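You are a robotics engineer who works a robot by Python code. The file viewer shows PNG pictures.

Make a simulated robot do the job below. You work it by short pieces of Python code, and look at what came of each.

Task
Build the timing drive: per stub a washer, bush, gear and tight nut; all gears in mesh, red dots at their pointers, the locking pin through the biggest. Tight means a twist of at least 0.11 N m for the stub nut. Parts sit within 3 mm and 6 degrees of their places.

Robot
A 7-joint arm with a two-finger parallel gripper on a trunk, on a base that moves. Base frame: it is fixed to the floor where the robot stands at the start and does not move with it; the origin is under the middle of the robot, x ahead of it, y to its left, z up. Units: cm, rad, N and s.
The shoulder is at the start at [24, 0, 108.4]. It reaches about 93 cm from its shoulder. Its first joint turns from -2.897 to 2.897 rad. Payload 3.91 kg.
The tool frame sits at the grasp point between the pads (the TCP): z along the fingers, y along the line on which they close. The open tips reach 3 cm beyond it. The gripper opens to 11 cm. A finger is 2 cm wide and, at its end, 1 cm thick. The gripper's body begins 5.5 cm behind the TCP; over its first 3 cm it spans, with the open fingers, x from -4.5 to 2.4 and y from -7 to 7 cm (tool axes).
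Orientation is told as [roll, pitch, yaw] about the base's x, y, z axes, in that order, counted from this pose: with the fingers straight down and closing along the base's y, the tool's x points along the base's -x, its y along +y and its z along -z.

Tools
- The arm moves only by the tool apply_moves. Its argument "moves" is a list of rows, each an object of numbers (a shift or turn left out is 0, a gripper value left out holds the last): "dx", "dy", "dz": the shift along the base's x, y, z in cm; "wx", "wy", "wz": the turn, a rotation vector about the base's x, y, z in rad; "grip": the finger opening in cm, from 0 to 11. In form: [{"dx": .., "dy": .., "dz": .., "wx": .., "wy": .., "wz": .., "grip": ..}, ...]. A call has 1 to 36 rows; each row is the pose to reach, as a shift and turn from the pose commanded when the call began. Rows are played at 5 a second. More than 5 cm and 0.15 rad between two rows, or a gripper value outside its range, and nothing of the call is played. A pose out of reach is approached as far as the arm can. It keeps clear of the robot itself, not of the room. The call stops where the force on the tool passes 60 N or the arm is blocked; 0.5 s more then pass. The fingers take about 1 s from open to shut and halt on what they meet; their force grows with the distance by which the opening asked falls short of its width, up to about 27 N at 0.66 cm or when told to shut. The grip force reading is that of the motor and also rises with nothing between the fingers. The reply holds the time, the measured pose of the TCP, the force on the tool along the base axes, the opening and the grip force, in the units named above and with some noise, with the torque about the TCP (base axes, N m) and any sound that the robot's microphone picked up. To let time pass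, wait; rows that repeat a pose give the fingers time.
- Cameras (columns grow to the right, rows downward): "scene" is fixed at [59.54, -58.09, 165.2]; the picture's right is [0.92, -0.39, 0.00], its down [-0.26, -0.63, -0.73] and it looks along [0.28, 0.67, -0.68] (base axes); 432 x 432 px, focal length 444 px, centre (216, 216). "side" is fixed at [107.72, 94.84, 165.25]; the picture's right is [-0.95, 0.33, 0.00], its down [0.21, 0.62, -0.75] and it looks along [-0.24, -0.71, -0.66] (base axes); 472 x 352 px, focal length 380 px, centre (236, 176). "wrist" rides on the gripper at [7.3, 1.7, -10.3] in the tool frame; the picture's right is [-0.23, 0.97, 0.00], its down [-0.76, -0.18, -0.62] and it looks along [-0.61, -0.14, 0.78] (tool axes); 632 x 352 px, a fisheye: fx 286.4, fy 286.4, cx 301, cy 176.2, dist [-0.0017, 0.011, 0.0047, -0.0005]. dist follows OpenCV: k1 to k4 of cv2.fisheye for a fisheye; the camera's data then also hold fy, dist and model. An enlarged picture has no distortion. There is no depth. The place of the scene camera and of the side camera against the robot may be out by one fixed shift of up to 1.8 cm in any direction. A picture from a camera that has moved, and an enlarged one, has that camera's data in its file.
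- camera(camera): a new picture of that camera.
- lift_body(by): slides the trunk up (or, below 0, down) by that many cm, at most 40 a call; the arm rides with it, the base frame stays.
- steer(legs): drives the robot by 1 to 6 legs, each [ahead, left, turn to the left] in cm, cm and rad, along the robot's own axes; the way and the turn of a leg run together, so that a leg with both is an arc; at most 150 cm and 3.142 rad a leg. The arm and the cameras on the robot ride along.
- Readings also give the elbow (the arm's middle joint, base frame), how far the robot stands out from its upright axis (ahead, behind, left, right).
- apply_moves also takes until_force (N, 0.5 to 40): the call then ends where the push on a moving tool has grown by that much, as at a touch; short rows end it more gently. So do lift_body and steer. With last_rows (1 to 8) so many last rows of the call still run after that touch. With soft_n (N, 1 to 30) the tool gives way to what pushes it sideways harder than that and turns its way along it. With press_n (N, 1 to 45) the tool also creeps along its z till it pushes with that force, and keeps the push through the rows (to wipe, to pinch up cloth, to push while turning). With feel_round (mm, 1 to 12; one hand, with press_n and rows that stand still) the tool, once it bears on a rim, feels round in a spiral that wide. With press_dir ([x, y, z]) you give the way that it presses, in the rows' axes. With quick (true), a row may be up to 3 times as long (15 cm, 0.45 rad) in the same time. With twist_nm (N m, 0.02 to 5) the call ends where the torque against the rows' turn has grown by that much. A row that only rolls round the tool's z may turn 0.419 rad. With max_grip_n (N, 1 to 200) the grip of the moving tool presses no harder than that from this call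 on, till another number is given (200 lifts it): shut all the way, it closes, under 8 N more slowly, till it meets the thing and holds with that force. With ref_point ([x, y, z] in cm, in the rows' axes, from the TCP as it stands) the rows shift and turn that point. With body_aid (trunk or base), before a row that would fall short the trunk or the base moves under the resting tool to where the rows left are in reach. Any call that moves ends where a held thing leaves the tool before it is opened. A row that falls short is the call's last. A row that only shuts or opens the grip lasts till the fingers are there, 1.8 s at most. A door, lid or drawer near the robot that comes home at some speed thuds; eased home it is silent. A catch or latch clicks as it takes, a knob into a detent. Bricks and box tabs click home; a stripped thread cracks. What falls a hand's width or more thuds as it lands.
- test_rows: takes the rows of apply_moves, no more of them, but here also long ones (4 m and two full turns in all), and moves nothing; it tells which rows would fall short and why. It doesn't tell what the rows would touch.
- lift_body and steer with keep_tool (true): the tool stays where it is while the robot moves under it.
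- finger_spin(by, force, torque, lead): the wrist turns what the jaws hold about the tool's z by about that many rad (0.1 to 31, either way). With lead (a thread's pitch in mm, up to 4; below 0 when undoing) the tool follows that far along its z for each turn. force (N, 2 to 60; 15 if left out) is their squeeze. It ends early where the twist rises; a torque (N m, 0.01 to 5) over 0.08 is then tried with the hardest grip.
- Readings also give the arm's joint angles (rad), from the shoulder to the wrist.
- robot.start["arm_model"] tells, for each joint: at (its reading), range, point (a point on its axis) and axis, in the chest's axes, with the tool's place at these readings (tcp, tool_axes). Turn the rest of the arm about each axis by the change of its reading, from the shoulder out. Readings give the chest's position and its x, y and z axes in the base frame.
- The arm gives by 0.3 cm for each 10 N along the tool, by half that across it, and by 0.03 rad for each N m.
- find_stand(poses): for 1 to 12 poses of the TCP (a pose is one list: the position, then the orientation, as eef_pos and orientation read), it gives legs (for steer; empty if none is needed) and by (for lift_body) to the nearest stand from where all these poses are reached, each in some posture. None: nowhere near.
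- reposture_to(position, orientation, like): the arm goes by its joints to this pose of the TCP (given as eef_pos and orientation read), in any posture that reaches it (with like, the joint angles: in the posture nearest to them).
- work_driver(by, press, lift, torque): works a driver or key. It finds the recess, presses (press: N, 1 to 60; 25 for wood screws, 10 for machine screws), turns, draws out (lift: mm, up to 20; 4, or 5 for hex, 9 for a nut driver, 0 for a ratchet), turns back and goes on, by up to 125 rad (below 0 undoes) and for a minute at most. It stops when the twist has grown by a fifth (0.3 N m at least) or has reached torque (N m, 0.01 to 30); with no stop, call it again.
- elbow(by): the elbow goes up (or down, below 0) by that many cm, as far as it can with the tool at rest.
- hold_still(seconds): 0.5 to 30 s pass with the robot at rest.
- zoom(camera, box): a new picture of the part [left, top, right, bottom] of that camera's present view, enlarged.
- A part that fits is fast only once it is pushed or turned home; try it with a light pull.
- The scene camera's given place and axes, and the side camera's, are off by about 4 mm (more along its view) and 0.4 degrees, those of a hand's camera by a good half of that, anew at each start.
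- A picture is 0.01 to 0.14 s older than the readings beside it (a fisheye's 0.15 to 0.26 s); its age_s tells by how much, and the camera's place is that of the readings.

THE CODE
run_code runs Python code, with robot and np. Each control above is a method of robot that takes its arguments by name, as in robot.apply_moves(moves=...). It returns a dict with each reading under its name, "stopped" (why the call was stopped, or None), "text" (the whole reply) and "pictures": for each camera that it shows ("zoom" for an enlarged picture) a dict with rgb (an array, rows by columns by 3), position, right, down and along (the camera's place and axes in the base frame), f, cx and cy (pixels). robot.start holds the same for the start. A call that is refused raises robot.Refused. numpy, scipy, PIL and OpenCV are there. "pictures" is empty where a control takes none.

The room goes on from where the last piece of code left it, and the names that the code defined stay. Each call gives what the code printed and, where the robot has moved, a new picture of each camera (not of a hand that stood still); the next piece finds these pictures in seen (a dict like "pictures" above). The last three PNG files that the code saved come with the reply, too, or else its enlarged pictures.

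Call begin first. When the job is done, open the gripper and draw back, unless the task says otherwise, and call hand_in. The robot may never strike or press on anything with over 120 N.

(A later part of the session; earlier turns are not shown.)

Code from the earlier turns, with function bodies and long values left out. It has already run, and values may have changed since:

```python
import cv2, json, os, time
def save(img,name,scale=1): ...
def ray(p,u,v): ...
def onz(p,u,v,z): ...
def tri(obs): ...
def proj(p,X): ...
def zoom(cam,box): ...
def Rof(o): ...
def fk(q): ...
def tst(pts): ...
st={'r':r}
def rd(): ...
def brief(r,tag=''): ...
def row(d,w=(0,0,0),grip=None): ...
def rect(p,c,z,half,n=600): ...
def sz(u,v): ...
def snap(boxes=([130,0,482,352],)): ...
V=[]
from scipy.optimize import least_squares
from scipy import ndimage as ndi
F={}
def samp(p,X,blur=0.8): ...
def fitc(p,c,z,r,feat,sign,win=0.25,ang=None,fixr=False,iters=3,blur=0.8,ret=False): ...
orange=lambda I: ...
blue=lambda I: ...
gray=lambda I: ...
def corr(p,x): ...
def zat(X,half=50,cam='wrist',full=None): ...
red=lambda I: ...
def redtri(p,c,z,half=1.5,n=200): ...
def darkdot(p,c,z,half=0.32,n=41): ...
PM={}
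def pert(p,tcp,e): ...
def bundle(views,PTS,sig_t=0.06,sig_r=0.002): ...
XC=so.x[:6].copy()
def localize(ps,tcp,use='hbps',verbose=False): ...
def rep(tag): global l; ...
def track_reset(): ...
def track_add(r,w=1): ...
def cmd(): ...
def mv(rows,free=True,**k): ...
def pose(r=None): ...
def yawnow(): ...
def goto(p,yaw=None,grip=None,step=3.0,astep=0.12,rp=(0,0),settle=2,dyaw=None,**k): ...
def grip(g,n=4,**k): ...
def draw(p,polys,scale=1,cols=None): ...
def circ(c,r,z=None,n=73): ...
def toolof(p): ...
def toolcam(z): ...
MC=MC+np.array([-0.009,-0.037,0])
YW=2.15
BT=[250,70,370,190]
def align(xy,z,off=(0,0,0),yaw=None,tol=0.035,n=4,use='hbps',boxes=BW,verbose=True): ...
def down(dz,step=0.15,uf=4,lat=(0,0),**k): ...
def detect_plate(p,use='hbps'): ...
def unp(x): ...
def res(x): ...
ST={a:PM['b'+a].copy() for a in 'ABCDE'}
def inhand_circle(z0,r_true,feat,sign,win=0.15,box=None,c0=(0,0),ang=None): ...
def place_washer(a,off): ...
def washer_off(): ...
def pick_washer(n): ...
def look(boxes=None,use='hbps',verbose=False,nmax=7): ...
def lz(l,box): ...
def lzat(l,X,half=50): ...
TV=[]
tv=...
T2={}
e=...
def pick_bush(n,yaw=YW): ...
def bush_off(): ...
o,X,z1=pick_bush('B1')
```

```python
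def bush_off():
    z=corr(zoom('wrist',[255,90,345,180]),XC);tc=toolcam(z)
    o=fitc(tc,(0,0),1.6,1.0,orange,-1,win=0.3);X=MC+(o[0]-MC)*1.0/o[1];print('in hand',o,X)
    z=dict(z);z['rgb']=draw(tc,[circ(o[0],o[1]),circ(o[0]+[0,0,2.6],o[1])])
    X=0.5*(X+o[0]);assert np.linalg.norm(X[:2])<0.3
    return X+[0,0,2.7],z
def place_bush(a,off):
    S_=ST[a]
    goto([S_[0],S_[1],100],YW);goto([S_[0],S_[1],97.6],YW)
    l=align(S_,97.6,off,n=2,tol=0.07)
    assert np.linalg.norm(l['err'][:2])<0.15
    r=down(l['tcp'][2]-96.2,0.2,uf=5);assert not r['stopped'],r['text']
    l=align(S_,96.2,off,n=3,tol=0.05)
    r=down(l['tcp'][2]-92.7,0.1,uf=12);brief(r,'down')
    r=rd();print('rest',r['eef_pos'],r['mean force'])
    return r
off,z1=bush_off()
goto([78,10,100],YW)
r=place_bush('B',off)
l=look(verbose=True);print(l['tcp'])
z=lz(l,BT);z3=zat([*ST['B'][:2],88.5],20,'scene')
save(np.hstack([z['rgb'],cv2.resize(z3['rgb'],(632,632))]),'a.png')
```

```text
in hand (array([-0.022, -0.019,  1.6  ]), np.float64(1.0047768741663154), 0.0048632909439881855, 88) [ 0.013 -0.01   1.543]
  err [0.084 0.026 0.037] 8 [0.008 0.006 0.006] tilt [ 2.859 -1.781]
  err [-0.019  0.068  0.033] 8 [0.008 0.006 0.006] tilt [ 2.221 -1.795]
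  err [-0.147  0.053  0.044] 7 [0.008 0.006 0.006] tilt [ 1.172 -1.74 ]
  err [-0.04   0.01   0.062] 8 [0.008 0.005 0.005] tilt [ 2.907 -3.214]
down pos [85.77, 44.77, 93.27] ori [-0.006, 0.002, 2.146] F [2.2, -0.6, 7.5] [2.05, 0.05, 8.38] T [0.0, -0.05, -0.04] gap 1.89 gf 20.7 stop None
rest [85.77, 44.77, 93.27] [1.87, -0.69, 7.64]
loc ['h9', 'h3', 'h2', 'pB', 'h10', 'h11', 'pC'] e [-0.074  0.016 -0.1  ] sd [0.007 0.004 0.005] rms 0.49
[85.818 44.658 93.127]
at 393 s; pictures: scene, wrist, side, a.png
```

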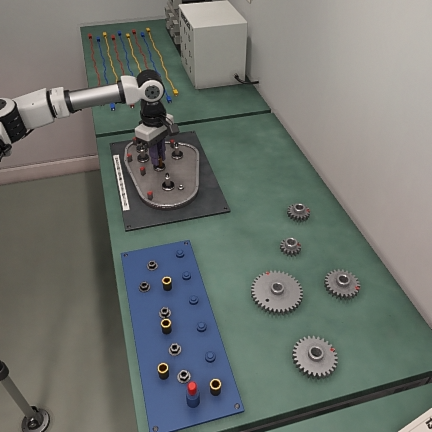

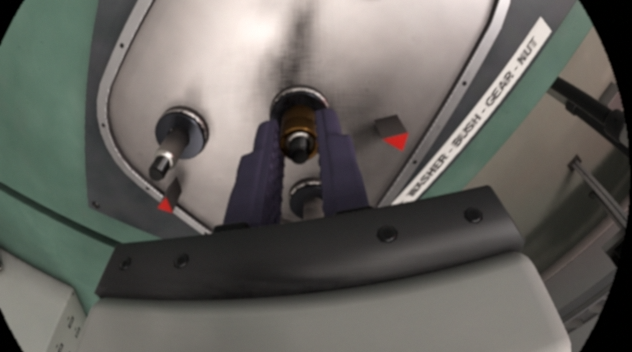

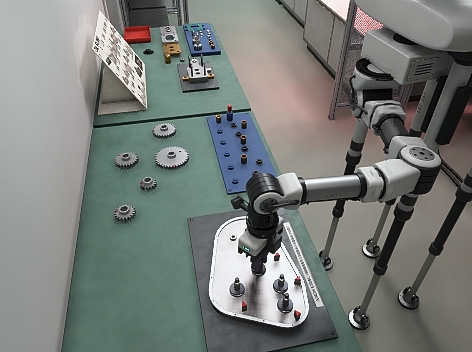

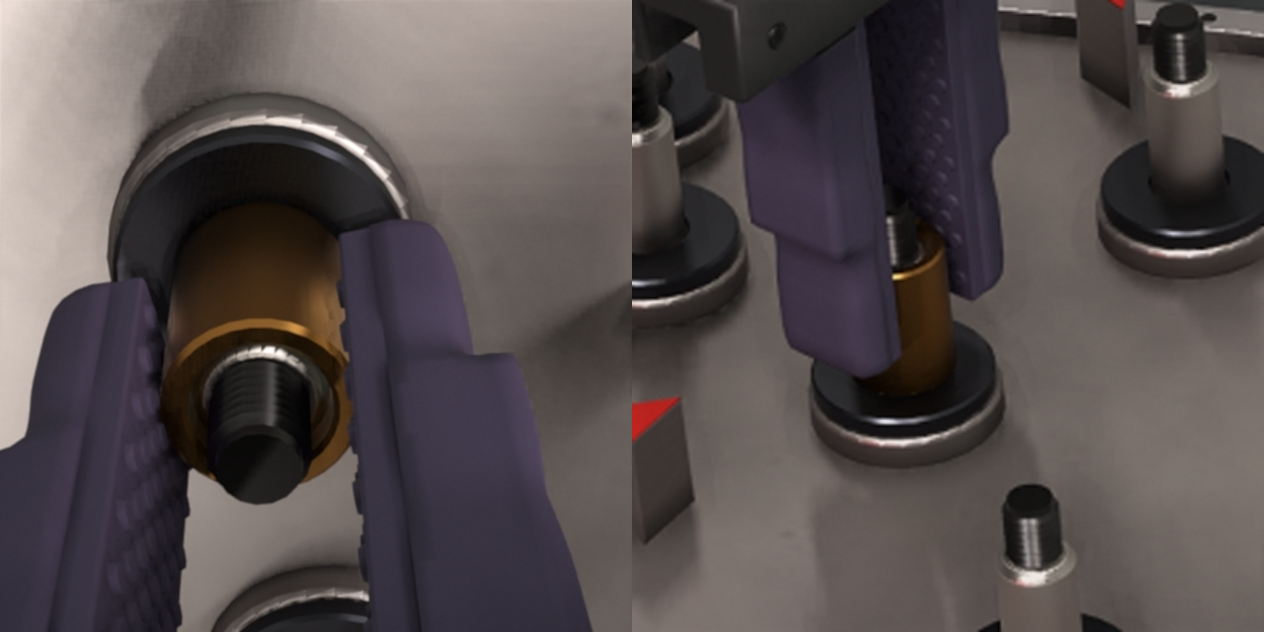

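```python
def release_up(g=3.0,h=7,relieve=0.2):
    mv([row((0,0,relieve))]*2,free=False)
    grip(g,5)
    r=mv([row((0,0,h*k/4)) for k in (0.5,1,2,3,4,4)],until_force=10);brief(r,'up');assert not r['stopped']
    return rd()
release_up();ims=[zat([*ST['B'][:2],90.5],45)['rgb']]
for n,a,yw in (('B2','A',YW),('B3','E',2.9)):
    goto([80,20,100],YW)
    o,X,z1=pick_bush(n,yw) if False else (None,None,None)
    off,z1=pick_bush(n,yw)
    goto([78,10,100],YW)
    r=place_bush(a,off)
    assert 92.85<r['eef_pos'][2]<93.45 and r['mean force'][2]>3
    release_up();ims+=[z1['rgb'],zat([*ST[a][:2],90.5],45)['rgb']]
save(np.hstack(ims),'a.png',0.6)
```

```text
up pos [85.8, 44.5, 100.03] ori [-0.002, 0.002, 2.148] F [0.5, 0.0, -0.4]  T [-0.02, 0.01, 0.01] gap 2.99 gf 0.0 stop None
bush seen (array([ 67.568, -16.48 ,  89.25 ]), np.float64(1.0022673111886042), 0.004077157391051467, 120) by size [ 67.586 -16.533  89.362] model [ 67.475 -16.652] cam-cmd [0.098 0.007 0.005]
grip pos [67.51, -16.49, 90.99] ori [0.0, 0.002, 2.149] F [0.5, 0.6, -0.4] [-0.11, 0.04, -0.09] T [-0.01, 0.0, 0.01] gap 1.91 gf 21.9 stop None
in hand (array([-0.072, -0.022,  1.6  ]), np.float64(1.0081655546587827), 0.0033193260382854417, 84) [-0.012 -0.007  1.503]
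  err [ 0.062  0.153 -0.011] 9 [0.007 0.006 0.008] tilt [ 1.911 -2.01 ]
  err [-0.025 -0.026  0.003] 8 [0.006 0.006 0.007] tilt [ 1.801 -1.007]
  err [-0.065 -0.069  0.037] 8 [0.006 0.005 0.007] tilt [ 2.476 -1.418]
  err [-0.031  0.018  0.04 ] 8 [0.007 0.006 0.008] tilt [ 2.118 -2.73 ]
down pos [85.36, 35.23, 93.1] ori [-0.002, 0.002, 2.149] F [0.2, 0.1, 7.9] [0.66, -0.04, 8.92] T [0.03, 0.05, -0.02] gap 1.91 gf 21.4 stop None
rest [85.36, 35.23, 93.1] [-0.06, 0.01, 8.37]
up pos [85.39, 35.08, 99.97] ori [-0.002, 0.002, 2.148] F [-0.4, -0.2, -0.3]  T [0.03, -0.01, -0.01] gap 2.99 gf 0.1 stop None
bush seen (array([ 75.148, -23.138,  89.25 ]), np.float64(1.0081666273867458), 0.004579935135923585, 114) by size [ 75.237 -23.184  89.451] model [ 75.266 -23.129] cam-cmd [-0.054 -0.04   0.061]
grip pos [75.24, -23.03, 90.89] ori [0.001, -0.004, 2.901] F [-0.2, 0.2, 0.5] [-0.03, 0.01, 0.02] T [0.02, 0.02, 0.02] gap 1.89 gf 22.0 stop None
in hand (array([-0.024, -0.032,  1.6  ]), np.float64(1.0025790357246245), 0.007641978459857979, 77) [-0.005 -0.027  1.569]
  err [ 0.085 -0.161 -0.033] 5 [0.008 0.008 0.011] tilt [ 1.068 -5.607]
  err [-0.031  0.106  0.075] 5 [0.008 0.008 0.012] tilt [ 0.558 -3.759]
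  err [-0.05   0.065 -0.013] 4 [0.009 0.011 0.019] tilt [ 2.736 -3.457]
  err [-0.083 -0.019 -0.016] 4 [0.009 0.011 0.018] tilt [ 3.333 -3.997]
  err [-0.082 -0.021 -0.02 ] 4 [0.009 0.011 0.018] tilt [ 3.37  -3.998]
down pos [83.66, 55.4, 93.1] ori [-0.003, 0.002, 2.155] F [1.5, 2.1, 6.6] [0.84, 2.71, 5.25] T [0.1, -0.02, -0.01] gap 1.89 gf 21.7 stop None
rest [83.66, 55.4, 93.1] [1.5, 2.44, 5.7]
up pos [83.84, 55.41, 99.92] ori [-0.002, 0.001, 2.155] F [-0.5, -0.2, -0.1]  T [0.01, 0.01, 0.01] gap 3.01 gf 0.1 stop None
at 478 s; pictures: scene, wrist, side, a.png
```

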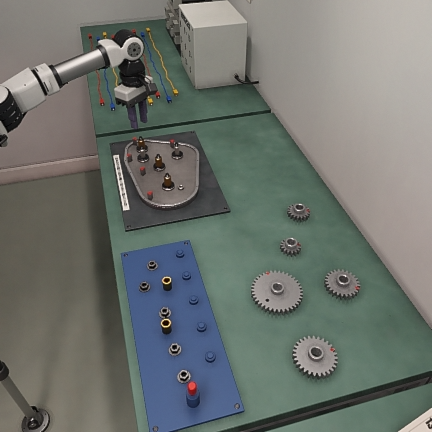

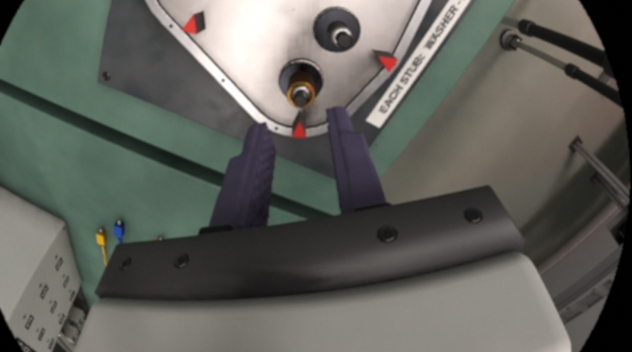

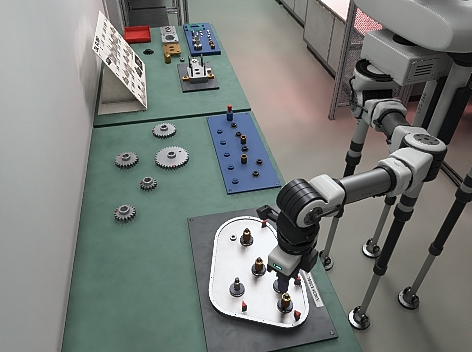

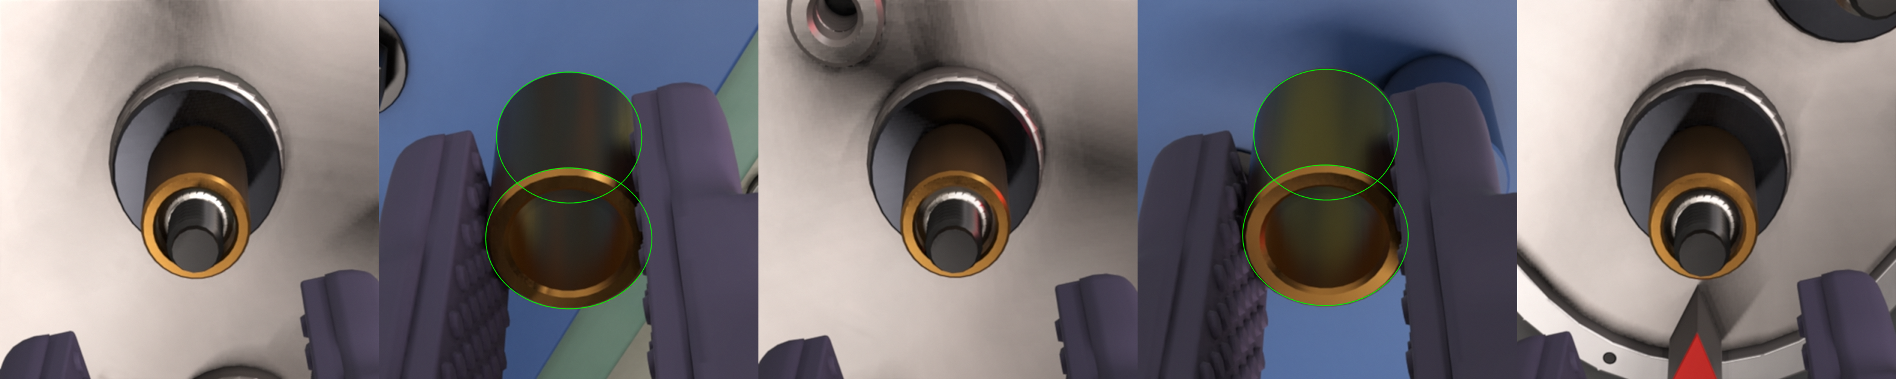

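```python
ims=[]
for n,a,yw in (('B4','C',YW),('B5','D',YW)):
    goto([80,20,100],YW)
    off,z1=pick_bush(n,yw)
    goto([78,10,100],YW)
    r=place_bush(a,off)
    assert 92.85<r['eef_pos'][2]<93.45 and r['mean force'][2]>3
    release_up();ims+=[z1['rgb'],zat([*ST[a][:2],90.5],45)['rgb']]
save(np.hstack(ims),'a.png',0.6)
```

```text
bush seen (array([71.019, -7.438, 89.25 ]), np.float64(1.0033061019720517), 0.004258729891394641, 120) by size [71.041 -7.497 89.376] model [71.011 -7.541] cam-cmd [ 0.051  0.056 -0.164]
grip pos [71.06, -7.58, 90.89] ori [0.001, 0.003, 2.151] F [-0.1, 0.4, 0.3] [0.07, 0.14, 0.08] T [0.03, 0.01, 0.02] gap 1.89 gf 21.6 stop None
in hand (array([-0.206, -0.038,  1.6  ]), np.float64(1.0162928887851972), 0.003415543306199753, 81) [-0.085 -0.01   1.409]
  err [-0.051 -0.208  0.077] 7 [0.008 0.008 0.008] tilt [ 1.095 -0.931]
  err [-0.016 -0.071  0.111] 7 [0.008 0.009 0.008] tilt [-0.984 -0.675]
  err [ 0.01   0.048 -0.145] 5 [0.008 0.008 0.008] tilt [ 0.059 -0.429]
down pos [92.65, 48.11, 93.05] ori [-0.004, 0.0, 2.153] F [2.4, 2.2, 6.1] [2.63, 2.55, 5.71] T [-0.04, -0.02, 0.0] gap 1.89 gf 22.3 stop None
rest [92.65, 48.11, 93.05] [2.29, 2.98, 5.27]
up pos [92.53, 47.96, 99.84] ori [0.0, 0.001, 2.152] F [-0.3, 1.0, -0.4]  T [-0.01, -0.03, -0.02] gap 3.0 gf 0.1 stop None
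bush seen (array([74.688,  3.004, 89.25 ]), np.float64(1.0026837774856616), 0.004336668074023664, 120) by size [74.708  2.95  89.368] model [74.597  2.961] cam-cmd [0.223 0.086 0.013]
grip pos [74.51, 2.88, 90.9] ori [0.0, 0.001, 2.152] F [-0.4, 0.2, -0.5] [0.1, 0.01, -0.06] T [-0.02, 0.01, 0.02] gap 1.9 gf 21.8 stop None
in hand (array([-0.03 , -0.023,  1.6  ]), np.float64(1.0031874677380557), 0.0027993366897964833, 82) [-0.006 -0.017  1.562]
  err [ 0.014 -0.018  0.085] 9 [0.008 0.007 0.007] tilt [ 2.391 -1.032]
  err [-0.082  0.    -0.07 ] 8 [0.007 0.006 0.007] tilt [ 1.129 -0.568]
  err [ 0.046  0.05  -0.062] 8 [0.007 0.006 0.007] tilt [ 0.769 -0.5  ]
  err [ 0.047  0.051 -0.064] 8 [0.007 0.006 0.007] tilt [ 0.79  -0.464]
down pos [82.64, 50.57, 93.2] ori [-0.001, 0.001, 2.152] F [-0.1, 0.6, 8.3] [0.01, 0.44, 8.23] T [0.03, 0.02, 0.04] gap 1.9 gf 21.5 stop None
rest [82.64, 50.57, 93.2] [0.46, 0.94, 8.35]
up pos [82.72, 50.68, 99.92] ori [-0.001, 0.001, 2.152] F [-0.6, 1.0, 0.1]  T [0.01, 0.0, 0.0] gap 2.99 gf 0.1 stop None
at 554 s; pictures: scene, wrist, side, a.png
```

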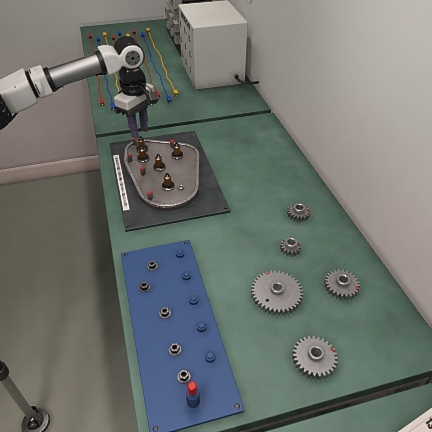

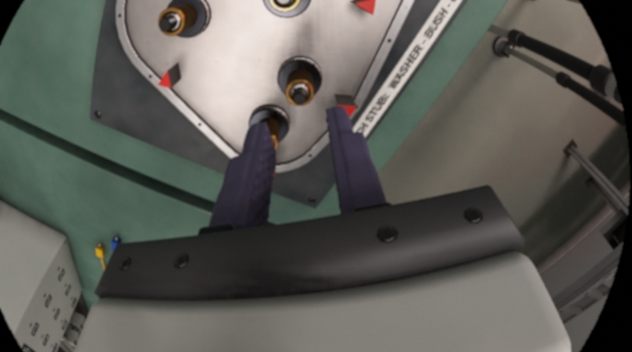

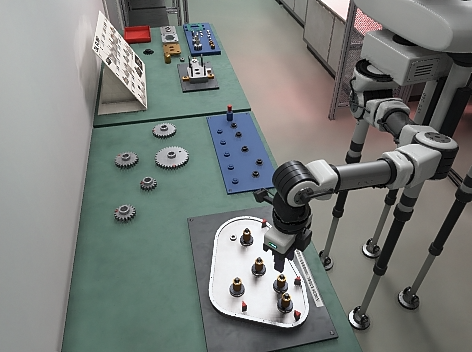

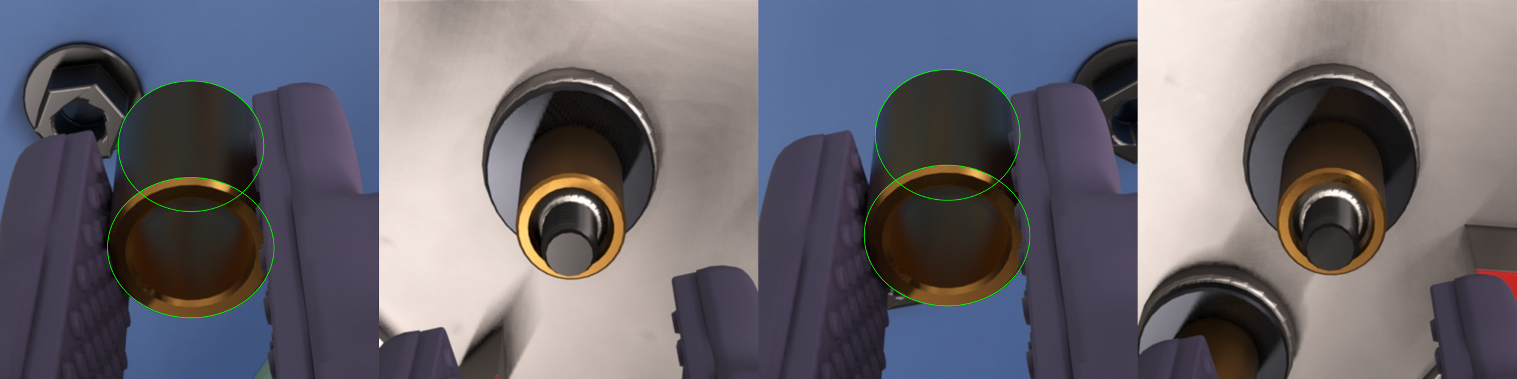

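```python
goto([76,42,103],1.6,grip=11)
r=robot.steer(legs=[[10.5,-2,0]]);st['r']=r;print(r['text']);track_reset()
goto([86,43,102],1.6)
for k in range(2):
    l=look(verbose=True);print(l['tcp'],l['cam'],l['rd'],cmd()[0],l['e'][3:]*1000)
    goto([86,43,101],1.8)
save(draw(l['full'],[circ(PM[n],0.3) for n in PM],2),'a.png')
```

```text
time_s: 556.5
eef_pos: [86.51, 39.84, 102.94]
orientation: [0.0, -0.001, 1.602]
ft_force: [-0.2, -0.2, 0.4]
ft_torque: [0.01, 0.02, 0.0]
finger_gap: 10.96
gripper_force: 0.0
joint angles: [-1.585, 1.801, 1.361, 1.773, 1.302, 1.726, 1.302]
elbow: [51.18, 45.36, 117.11]
trunk travel left (down, up): [-59.6, 8.6]
robot x, y, heading: [24.17, 10.47, -0.006]
stands out: [69.2, 34.0, 41.4, 34.0]
chest position: [38.1, 10.0, 108.13]
chest axes: [[1.0, -0.0061, -0.0006], [0.0061, 1.0, 0.0001], [0.0006, -0.0001, 1.0]]
loc ['h8', 'h2', 'pB', 'h9', 'h1', 'pD', 'h11', 'pC', 'h0', 'h13', 'h12'] e [-0.031 -0.037 -0.057] sd [0.01  0.008 0.007] rms 0.3
[ 85.913  42.86  102.017] [ 85.944  42.897 102.074] [ 85.89  42.91 102.05] [ 85.94   42.965 102.015] [-0.305  0.049  0.543]
loc ['h3', 'h8', 'h9', 'h2', 'pB', 'h0', 'h1', 'pD', 'h10', 'h11', 'pC', 'h12'] e [ 0.005 -0.006 -0.018] sd [0.009 0.007 0.006] rms 0.41
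[ 85.913  42.974 100.94 ] [ 85.908  42.98  100.957] [ 85.93  43.04 100.96] [ 85.977  43.02  100.983] [-0.235  0.161  1.064]
at 560 s; pictures: scene, wrist, side, a.png
```

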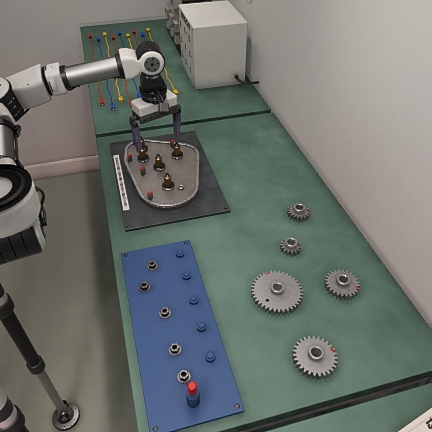

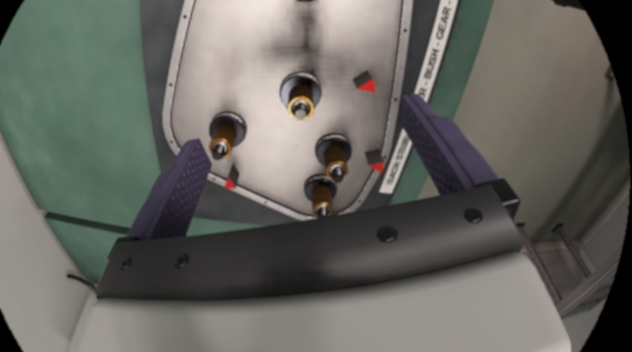

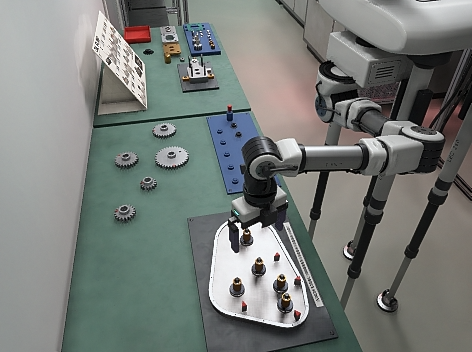

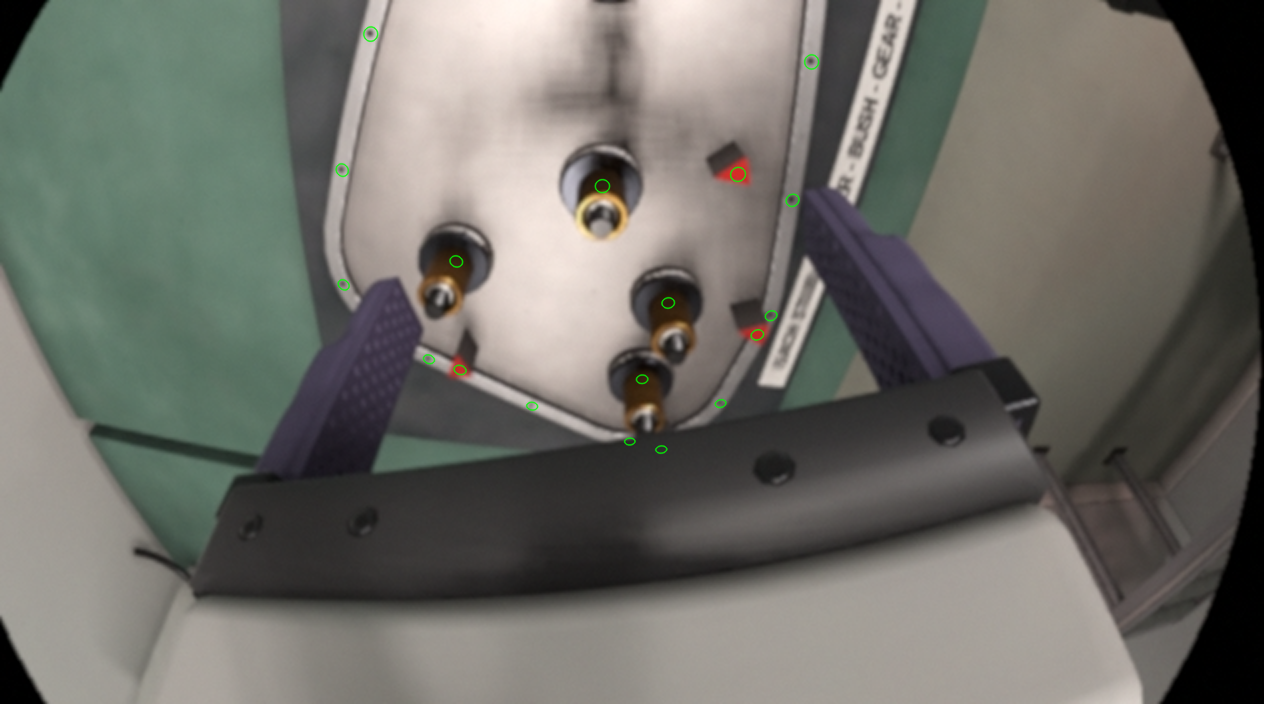

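```python
GG={'A':np.array([96.5,-7.5,88.3]),'B':np.array([96.1,-24,88.3]),'C':np.array([111.4,-11,88.3]),'E':np.array([106.4,3.5,88.3]),'D':np.array([114.6,13.5,88.3])}
def tst(pts):
    P,_=cmd();y0=yawnow()
    rows=[dict(dx=x-P[0],dy=y-P[1],dz=z-P[2],wz=w-y0) for x,y,z,w in pts]
    print(robot.test_rows(moves=rows)['text'])
tst([(100,20,100,1.0),(114.6,13.5,98,1.0),(114.6,13.5,90,0),(111.4,-11,98,0),(111.4,-11,90,1.0),(96,-24,98,0),(96,-24,90,0),(96.5,-7.5,90,0)])
def zt(X,half):
    rd();full=corr(robot.camera(camera='wrist')['pictures']['wrist'],XC)
    u,v=proj(full,X);a=int(np.clip(u-half,0,632-2*half));b=int(np.clip(v-half,0,352-2*half))
    z=corr(zoom('wrist',[a,b,a+2*half,b+2*half]),XC);t,Rm=toolof(z)
    z['position']=z['position']-0.6*(t-cmd()[0]);return z
GV={}
goto([100,20,101],1.0)
for a,h in (('D',50),('E',50),('C',60),('B',65),('A',85)):
    GV[a]=[]
    for yaw in ((1.2,-0.3) if a in 'DCA' else (-0.3,1.2)):
        r=goto([*GG[a][:2],97.5],yaw);assert not r['stopped']
        GV[a].append(zt(GG[a]-[0,0,1],h))
print(r['text'])
save(np.vstack([np.hstack([cv2.resize(GV[a][k]['rgb'],(380,380)) for a in 'ABCDE']) for k in (0,1)]),'a.png')
```

```text
every row is in reach
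time_s: 591.6
eef_pos: [96.47, -7.46, 97.52]
orientation: [-0.001, 0.0, -0.293]
ft_force: [0.4, 0.0, 0.1]
mean force: [-0.17, 0.21, 0.06]
ft_torque: [-0.04, 0.0, -0.01]
finger_gap: 10.96
gripper_force: 0.2
joint angles: [-0.527, 1.684, 1.417, 1.717, 1.433, 1.703, 2.222]
elbow: [80.72, 24.59, 112.44]
joints allow a turn about the tool's z of: [0.698, -5.411]
trunk travel left (down, up): [-59.6, 8.6]
robot x, y, heading: [23.87, 10.29, -0.003]
stands out: [77.3, 34.0, 34.0, 34.0]
chest position: [37.99, 10.15, 108.03]
chest axes: [[1.0, -0.0061, 0.0], [0.0061, 1.0, 0.0], [0.0, 0.0, 1.0]]
at 592 s; pictures: scene, wrist, side, a.png
```

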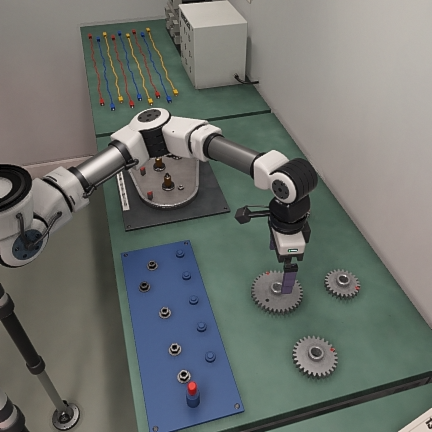

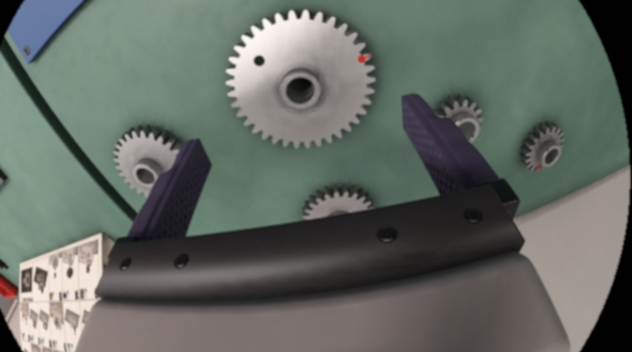

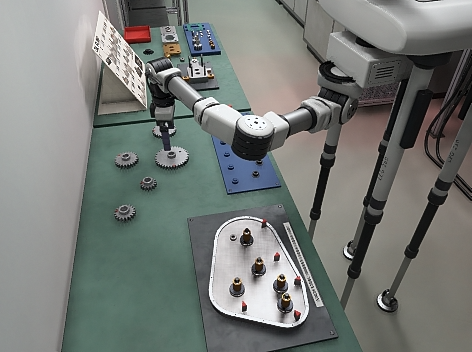

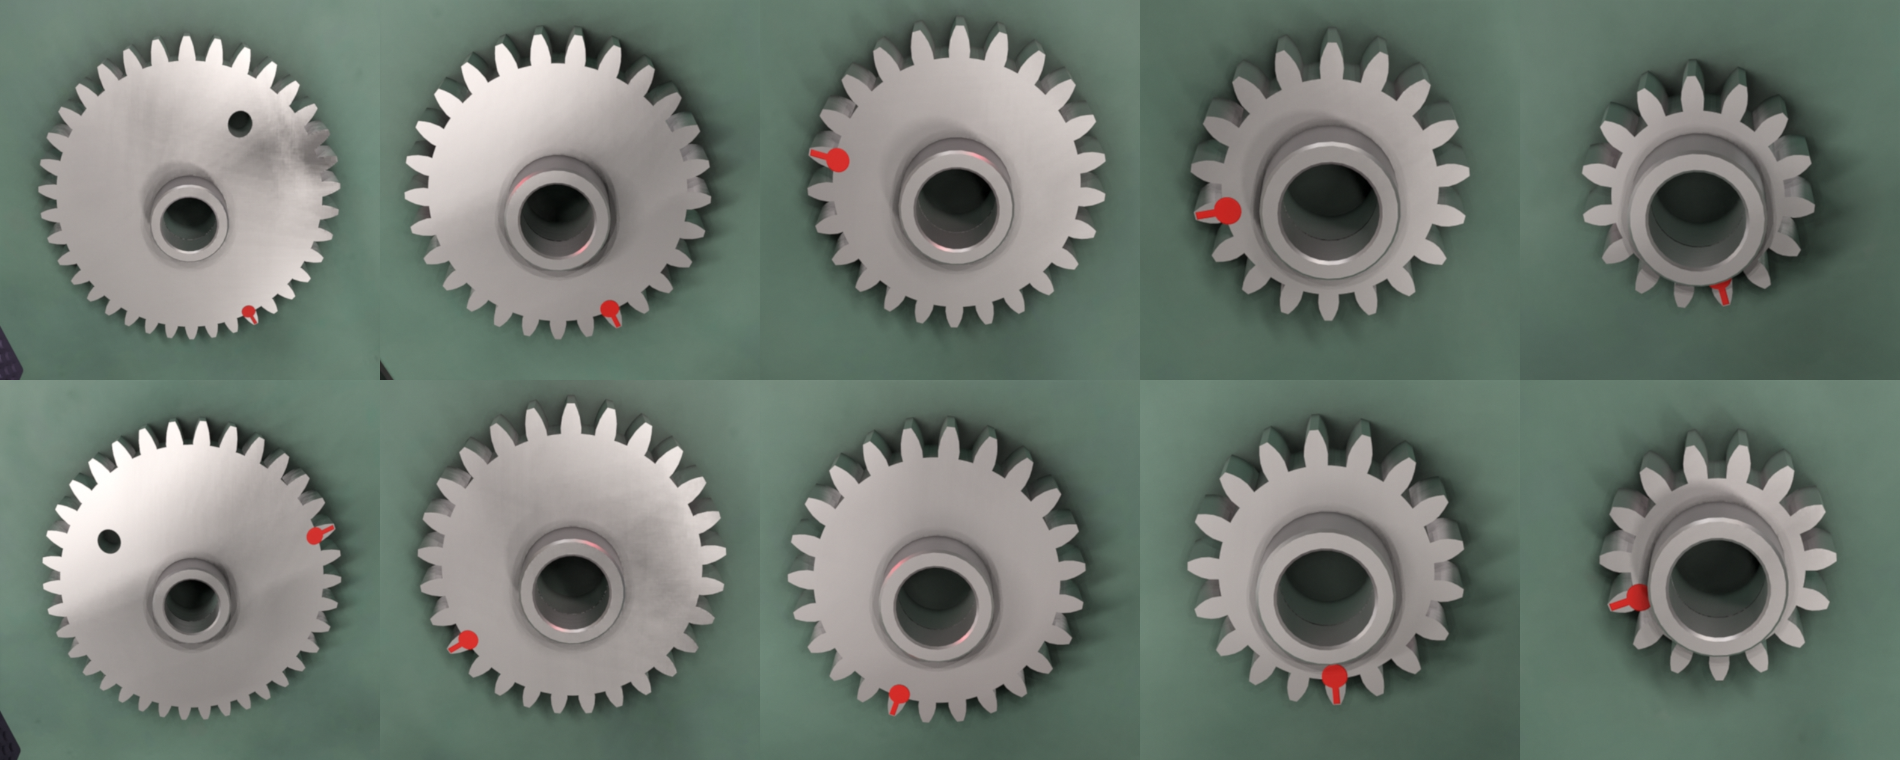

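```python
k=632/380
hub={'A':[(189,223),(191,227)],'B':[(177,220),(192,212)],'C':[(197,208),(176,227)],'D':[(190,212),(185,217)],'E':[(177,220),(198,209)]}
dot={'A':[(249,311),(315,156)],'B':[(229,309),(88,260)],'C':[(77,160),(139,314)],'D':[(87,210),(194,296)],'E':[None,(118,217)]}
for a in 'ABCDE':
    h,e=tri([(GV[a][i],hub[a][i][0]*k,hub[a][i][1]*k) for i in (0,1)]);print(a,'hub',h,e)
    GG[a]=h
    if dot[a][0]:
        d,e=tri([(GV[a][i],dot[a][i][0]*k,dot[a][i][1]*k) for i in (0,1)]);print('  dot',d,e,np.linalg.norm((d-h)[:2]),np.degrees(np.arctan2(*(d-h)[1::-1])))
    for i in (0,1):
        o=fitc(GV[a][i],h,88.6,1.06,gray,1,win=0.2);print('  bore',o)
ZF=87.35
ims=[rect(GV[a][1],GG[a],ZF,6.2,620) for a in 'ABC']
ims2=[rect(GV[a][1],GG[a],ZF,3.6,620) for a in 'DE']+[rect(GV['A'][0],GG['A'],ZF,6.2,620)]
save(np.vstack([np.hstack(ims),np.hstack(ims2)]),'a.png')
z2=zat(GG['B'],22,'scene');z3=zat(GG['E'],12,'side');z4=zat(GG['D'],12,'side')
save(np.hstack([cv2.resize(a['rgb'],(500,500)) for a in (z2,z3,z4)]),'b.png')
```

```text
A hub [96.601 -7.575 88.4  ] [0.01, 0.01]
  dot [96.892 -2.578 87.401] [0.011, 0.011] 5.005251727392796 86.66729116674307
  bore (array([96.586, -7.579, 88.6  ]), np.float64(1.0125869951935833), 0.0030394234786289553, 101)
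  bore (array([96.54 , -7.517, 88.6  ]), np.float64(1.016969286415969), 0.005933579378440301, 100)
B hub [ 95.901 -24.319  88.42 ] [0.015, 0.015]
  dot [ 99.5   -24.576  87.438] [0.021, 0.021] 3.6084522724645387 -4.081223962908654
  bore (array([ 95.881, -24.323,  88.6  ]), np.float64(1.0666512322251986), 0.009130479300470062, 70)
  bore (array([ 95.911, -24.338,  88.6  ]), np.float64(1.0143525665232214), 0.002288160589002497, 101)
C hub [111.152 -11.314  88.444] [0.078, 0.078]
  dot [113.179 -13.743  87.423] [0.063, 0.063] 3.1628660194465197 -50.1581801811369
  bore (array([111.086, -11.359,  88.6  ]), np.float64(1.0115016539427035), 0.004347773438531655, 96)
  bore (array([111.185, -11.3  ,  88.6  ]), np.float64(1.0356839227337933), 0.005846171270544764, 88)
D hub [114.453  13.376  88.429] [0.029, 0.029]
  dot [116.509  12.4    87.388] [0.022, 0.022] 2.275110860029376 -25.40456987751772
  bore (array([114.485,  13.335,  88.6  ]), np.float64(1.0337038670065881), 0.0071922665626408255, 105)
  bore (array([114.442,  13.374,  88.6  ]), np.float64(1.072633247977726), 0.002068333736251149, 94)
E hub [106.161   3.242  88.448] [0.027, 0.027]
  bore (array([106.178,   3.251,  88.6  ]), np.float64(1.0725001554161868), 0.002392498413549604, 91)
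  bore (array([106.135,   3.183,  88.6  ]), np.float64(1.032206403989584), 0.009470162134178617, 95)
at 592 s; pictures: a.png, b.png
```

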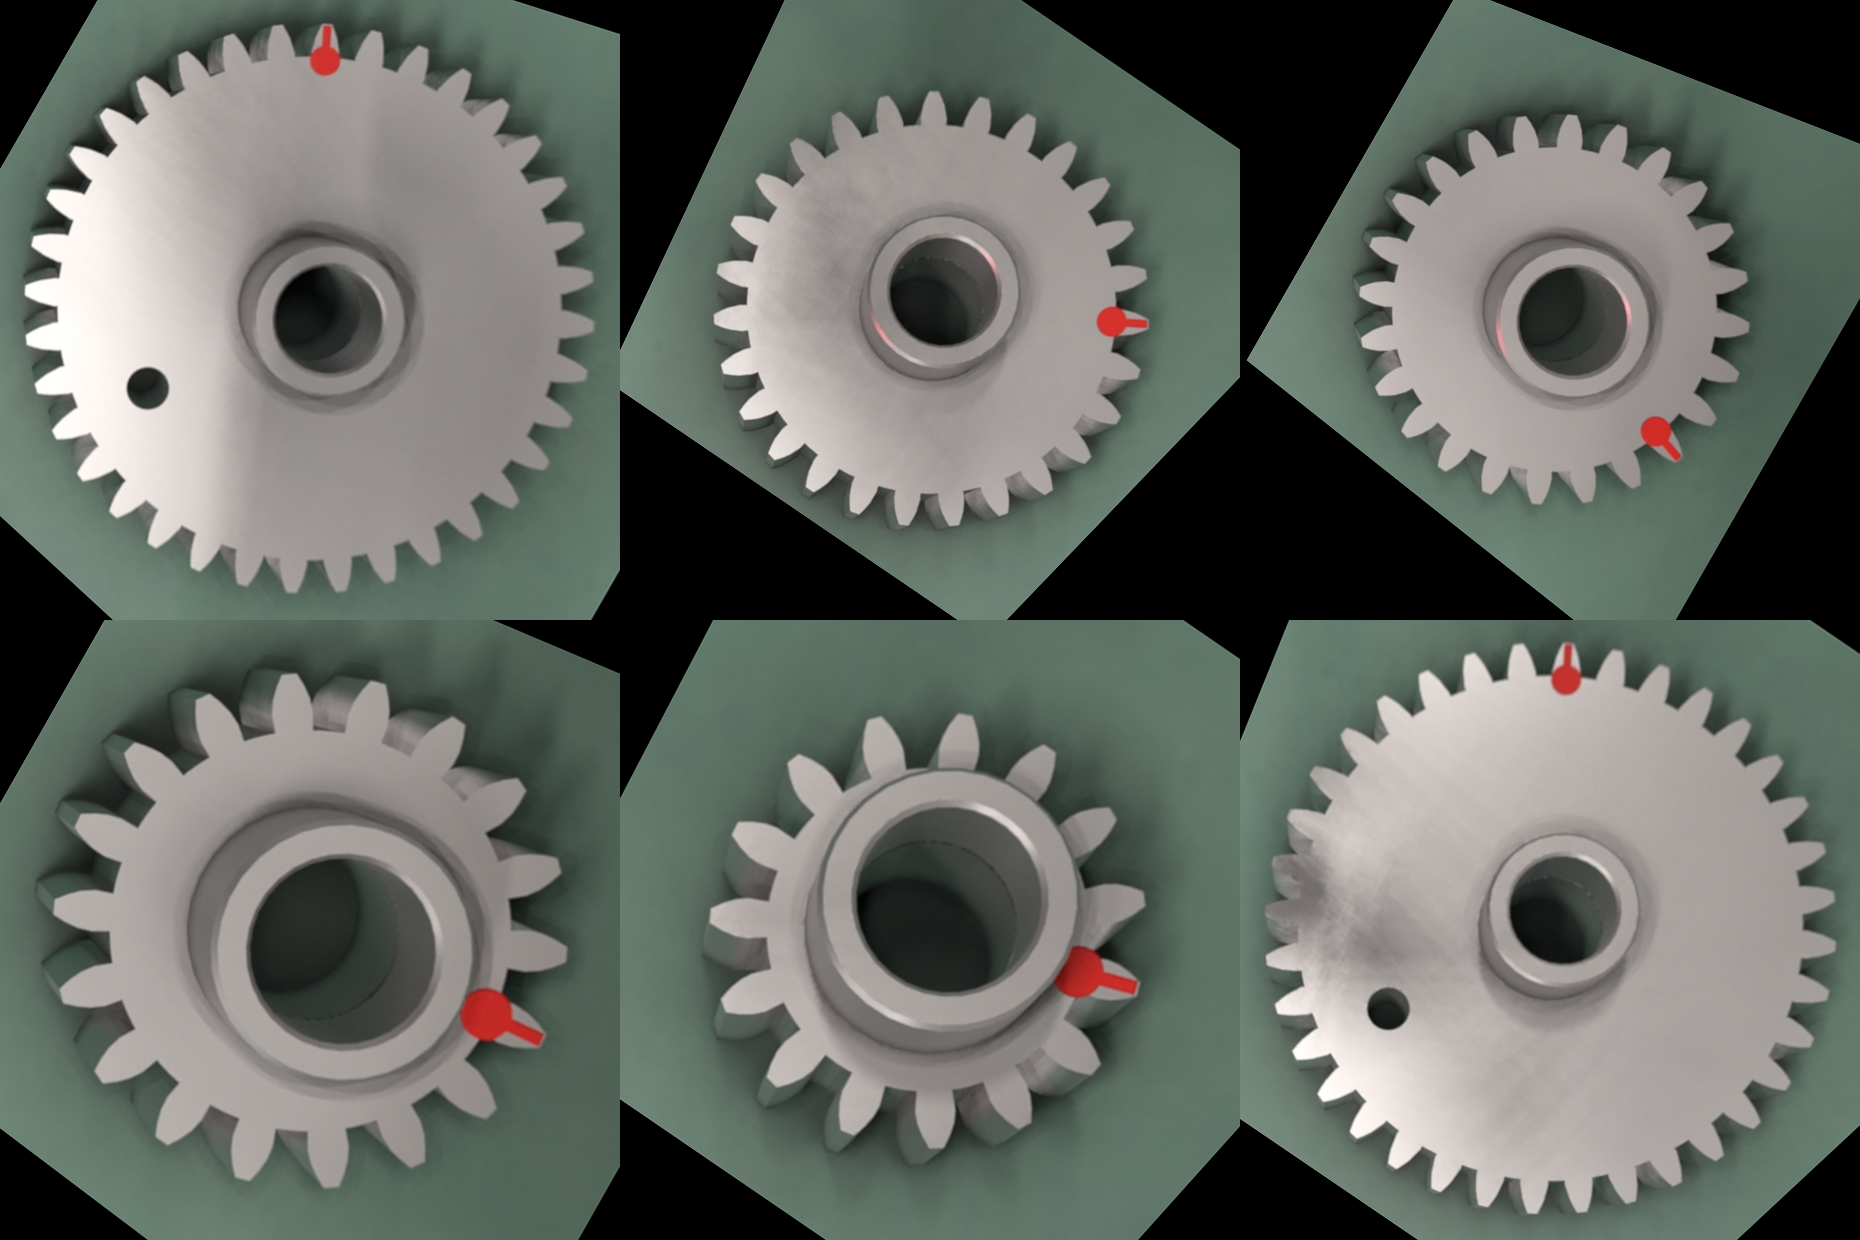

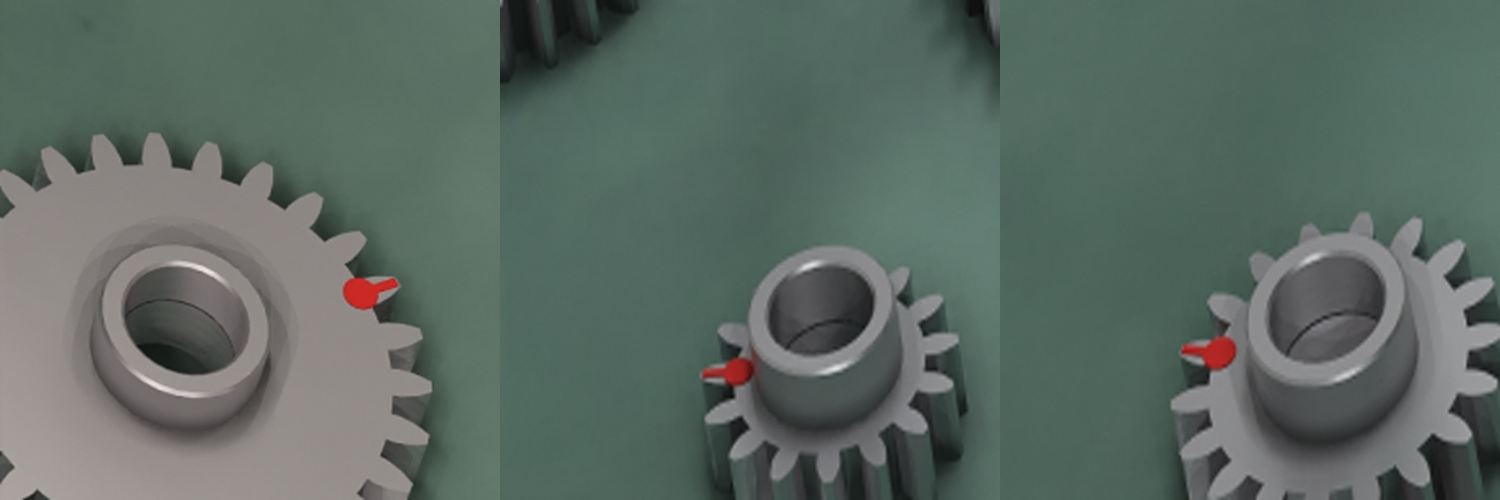

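```python
NT=dict(A=36,B=27,C=24,D=18,E=15);MOD=0.3
TGT={a:np.radians(v) for a,v in dict(A=-152.1,B=194.55,C=87.9,D=172.9,E=107.9).items()}
def gear_pts(N,th_=0.42,dr=(-0.2,-0.1,0,0.1,0.2,0.26)):
    rp=MOD*N/2;rb=rp*np.cos(np.radians(20));inv=lambda a:np.tan(a)-a
    def half(r):
        r=max(r,rb);return th_/2/rp+inv(np.radians(20))-inv(np.arccos(rb/r))
    P=[];Nn=[]
    for k in range(N):
        a0=2*np.pi*k/N
        for s in(1,-1):
            for d in dr:
                f=lambda r:r*np.array([np.cos(a0+s*half(r)),np.sin(a0+s*half(r))])
                p=f(rp+d);t=f(rp+d+0.01)-f(rp+d-0.01);t/=np.linalg.norm(t)
                P.append(p);Nn.append(s*np.array([-t[1],t[0]]))
        u=np.array([np.cos(a0),np.sin(a0)]);P.append(u*(rp+0.3));Nn.append(u)
        u=np.array([np.cos(a0+np.pi/N),np.sin(a0+np.pi/N)]);P.append(u*(rp-0.375));Nn.append(u)
    return np.array(P),np.array(Nn)
def rot2(a): return np.array([[np.cos(a),-np.sin(a)],[np.sin(a),np.cos(a)]])
def fit_gear(p,a,c,z,th,wins=(0.16,0.1,0.06,0.04),scale=True,mask=None):
    P,Nn=gear_pts(NT[a]);x=np.array([c[0],c[1],th,1.0,0.0]);rp=MOD*NT[a]/2
    flank=np.abs((P*Nn).sum(1)/np.linalg.norm(P,axis=1))<0.95
    for w in wins:
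        Q=x[:2]+x[3]*(P@rot2(x[2]).T);n=Nn@rot2(x[2]).T;Q=Q+n*(x[4]*flank)[:,None]
        s=np.linspace(-w,w,41);X=Q[:,None,:]+n[:,None,:]*s[None,:,None]
        I,ok=samp(p,np.concatenate([X,np.full(X.shape[:2]+(1,),z)],-1),0.7)
        g=np.linalg.norm(ndi.gaussian_filter1d(I,0.012/(s[1]-s[0]),axis=1,order=1,mode='nearest'),axis=2)/(s[1]-s[0])
        k=g.argmax(1);gm=g.max(1);good=ok.all(1)&(k>0)&(k<40)&(gm>120)
        if mask is not None: good&=mask(Q)
        E=X[np.arange(len(Q)),k]
        def res(y):
            nn=Nn@rot2(y[2]).T
            r=((E-(y[:2]+y[3]*(P@rot2(y[2]).T)))*nn).sum(1)-y[4]*flank
            return np.r_[r[good],(y[3]-1)*(0.3 if scale else 100),y[4]*0.5]
        so=least_squares(res,x,loss='cauchy',f_scale=max(0.008,w/8));x=so.x
    r=so.fun[:-2];C=np.r_[x[:2],z]
    out=dict(c=C,th=x[2],s=x[3],fat=x[4],med=float(np.median(np.abs(r))),n=int((np.abs(r)<0.02).sum()),of=len(P))
    out['C']=p['position']+(C-p['position'])/x[3]
    return out
def show(o): return 'c %s C %s th %.2f s %.4f fat %.3f med %.4f n %d/%d'%(o['c'],o['C'],np.degrees(o['th']),o['s'],o['fat'],o['med'],o['n'],o['of'])
def gear_poly(a,o):
    N=NT[a];P,Nn=gear_pts(N);m=len(P)//N;idx=[]
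    for k in range(N): idx+=[k*m+i for i in (6,7,8,9,10,11,12,5,4,3,2,1,0,13)]
    Q=o['c'][:2]+o['s']*(P[idx+idx[:1]]@rot2(o['th']).T)
    return np.c_[Q,np.full(len(Q),o['c'][2])]
def dot_dir(p,a,c,z):
    th=np.linspace(-np.pi,np.pi,720,endpoint=False);rp=MOD*NT[a]/2;rs=rp+np.linspace(-0.25,0.2,10)
    X=np.stack([c[0]+np.outer(np.cos(th),rs),c[1]+np.outer(np.sin(th),rs),np.full((720,10),z)],-1)
    I,ok=samp(p,X);f=(np.clip(red(I)/(I[...,0]+20)-0.25,0,None)*ok).mean(1)
    k=ndi.gaussian_filter1d(f,2,mode='wrap').argmax();d=(th-th[k]+np.pi)%(2*np.pi)-np.pi;w=f*(np.abs(d)<0.3/rp)
    return (th[k]+(d*w).sum()/w.sum(),f.max()) if w.sum()>0 else (None,0)
GF={};ims=[]
for a in 'ABCDE':
    fs=[]
    for i in (0,1):
        th,q=dot_dir(GV[a][i],a,GG[a],ZF)
        o=fit_gear(GV[a][i],a,GG[a],ZF,th);print(a,round(np.degrees(th),2),show(o));fs.append(o)
    GF[a]=dict(c=np.mean([o['C'] for o in fs],0),th=np.mean([o['th'] for o in fs]))
    ims.append(draw(GV[a][1],[gear_poly(a,o)]))
save(np.hstack([ims[0],ims[3],ims[4]]),'a.png')
```

```text
A 86.28 c [96.609 -7.544 87.35 ] C [96.581 -7.583 87.481] th 86.39 s 1.0065 fat 0.006 med 0.0022 n 501/504
A 86.49 c [96.589 -7.542 87.35 ] C [96.566 -7.528 87.423] th 86.37 s 1.0036 fat 0.007 med 0.0021 n 504/504
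B -4.16 c [ 95.895 -24.326  87.35 ] C [ 95.863 -24.304  87.457] th -3.97 s 1.0052 fat 0.005 med 0.0020 n 378/378
B -3.6 c [ 95.93  -24.303  87.35 ] C [ 95.908 -24.335  87.463] th -4.02 s 1.0056 fat 0.005 med 0.0022 n 378/378
C -50.84 c [111.109 -11.318  87.35 ] C [111.107 -11.322  87.363] th -50.33 s 1.0006 fat 0.005 med 0.0018 n 336/336
C -48.97 c [111.24  -11.305  87.35 ] C [111.196 -11.277  87.493] th -50.25 s 1.0070 fat 0.005 med 0.0018 n 335/336
D -24.3 c [114.496  13.394  87.35 ] C [114.486  13.378  87.402] th -25.30 s 1.0026 fat 0.006 med 0.0020 n 250/252
D -25.57 c [114.458  13.366  87.35 ] C [114.448  13.372  87.381] th -25.33 s 1.0015 fat 0.006 med 0.0019 n 252/252
E -15.35 c [106.193   3.244  87.35 ] C [106.186   3.249  87.375] th -15.68 s 1.0012 fat 0.006 med 0.0019 n 203/210
E -15.65 c [106.141   3.241  87.35 ] C [106.141   3.243  87.346] th -15.76 s 0.9998 fat 0.006 med 0.0016 n 206/210
at 592 s; pictures: a.png
```

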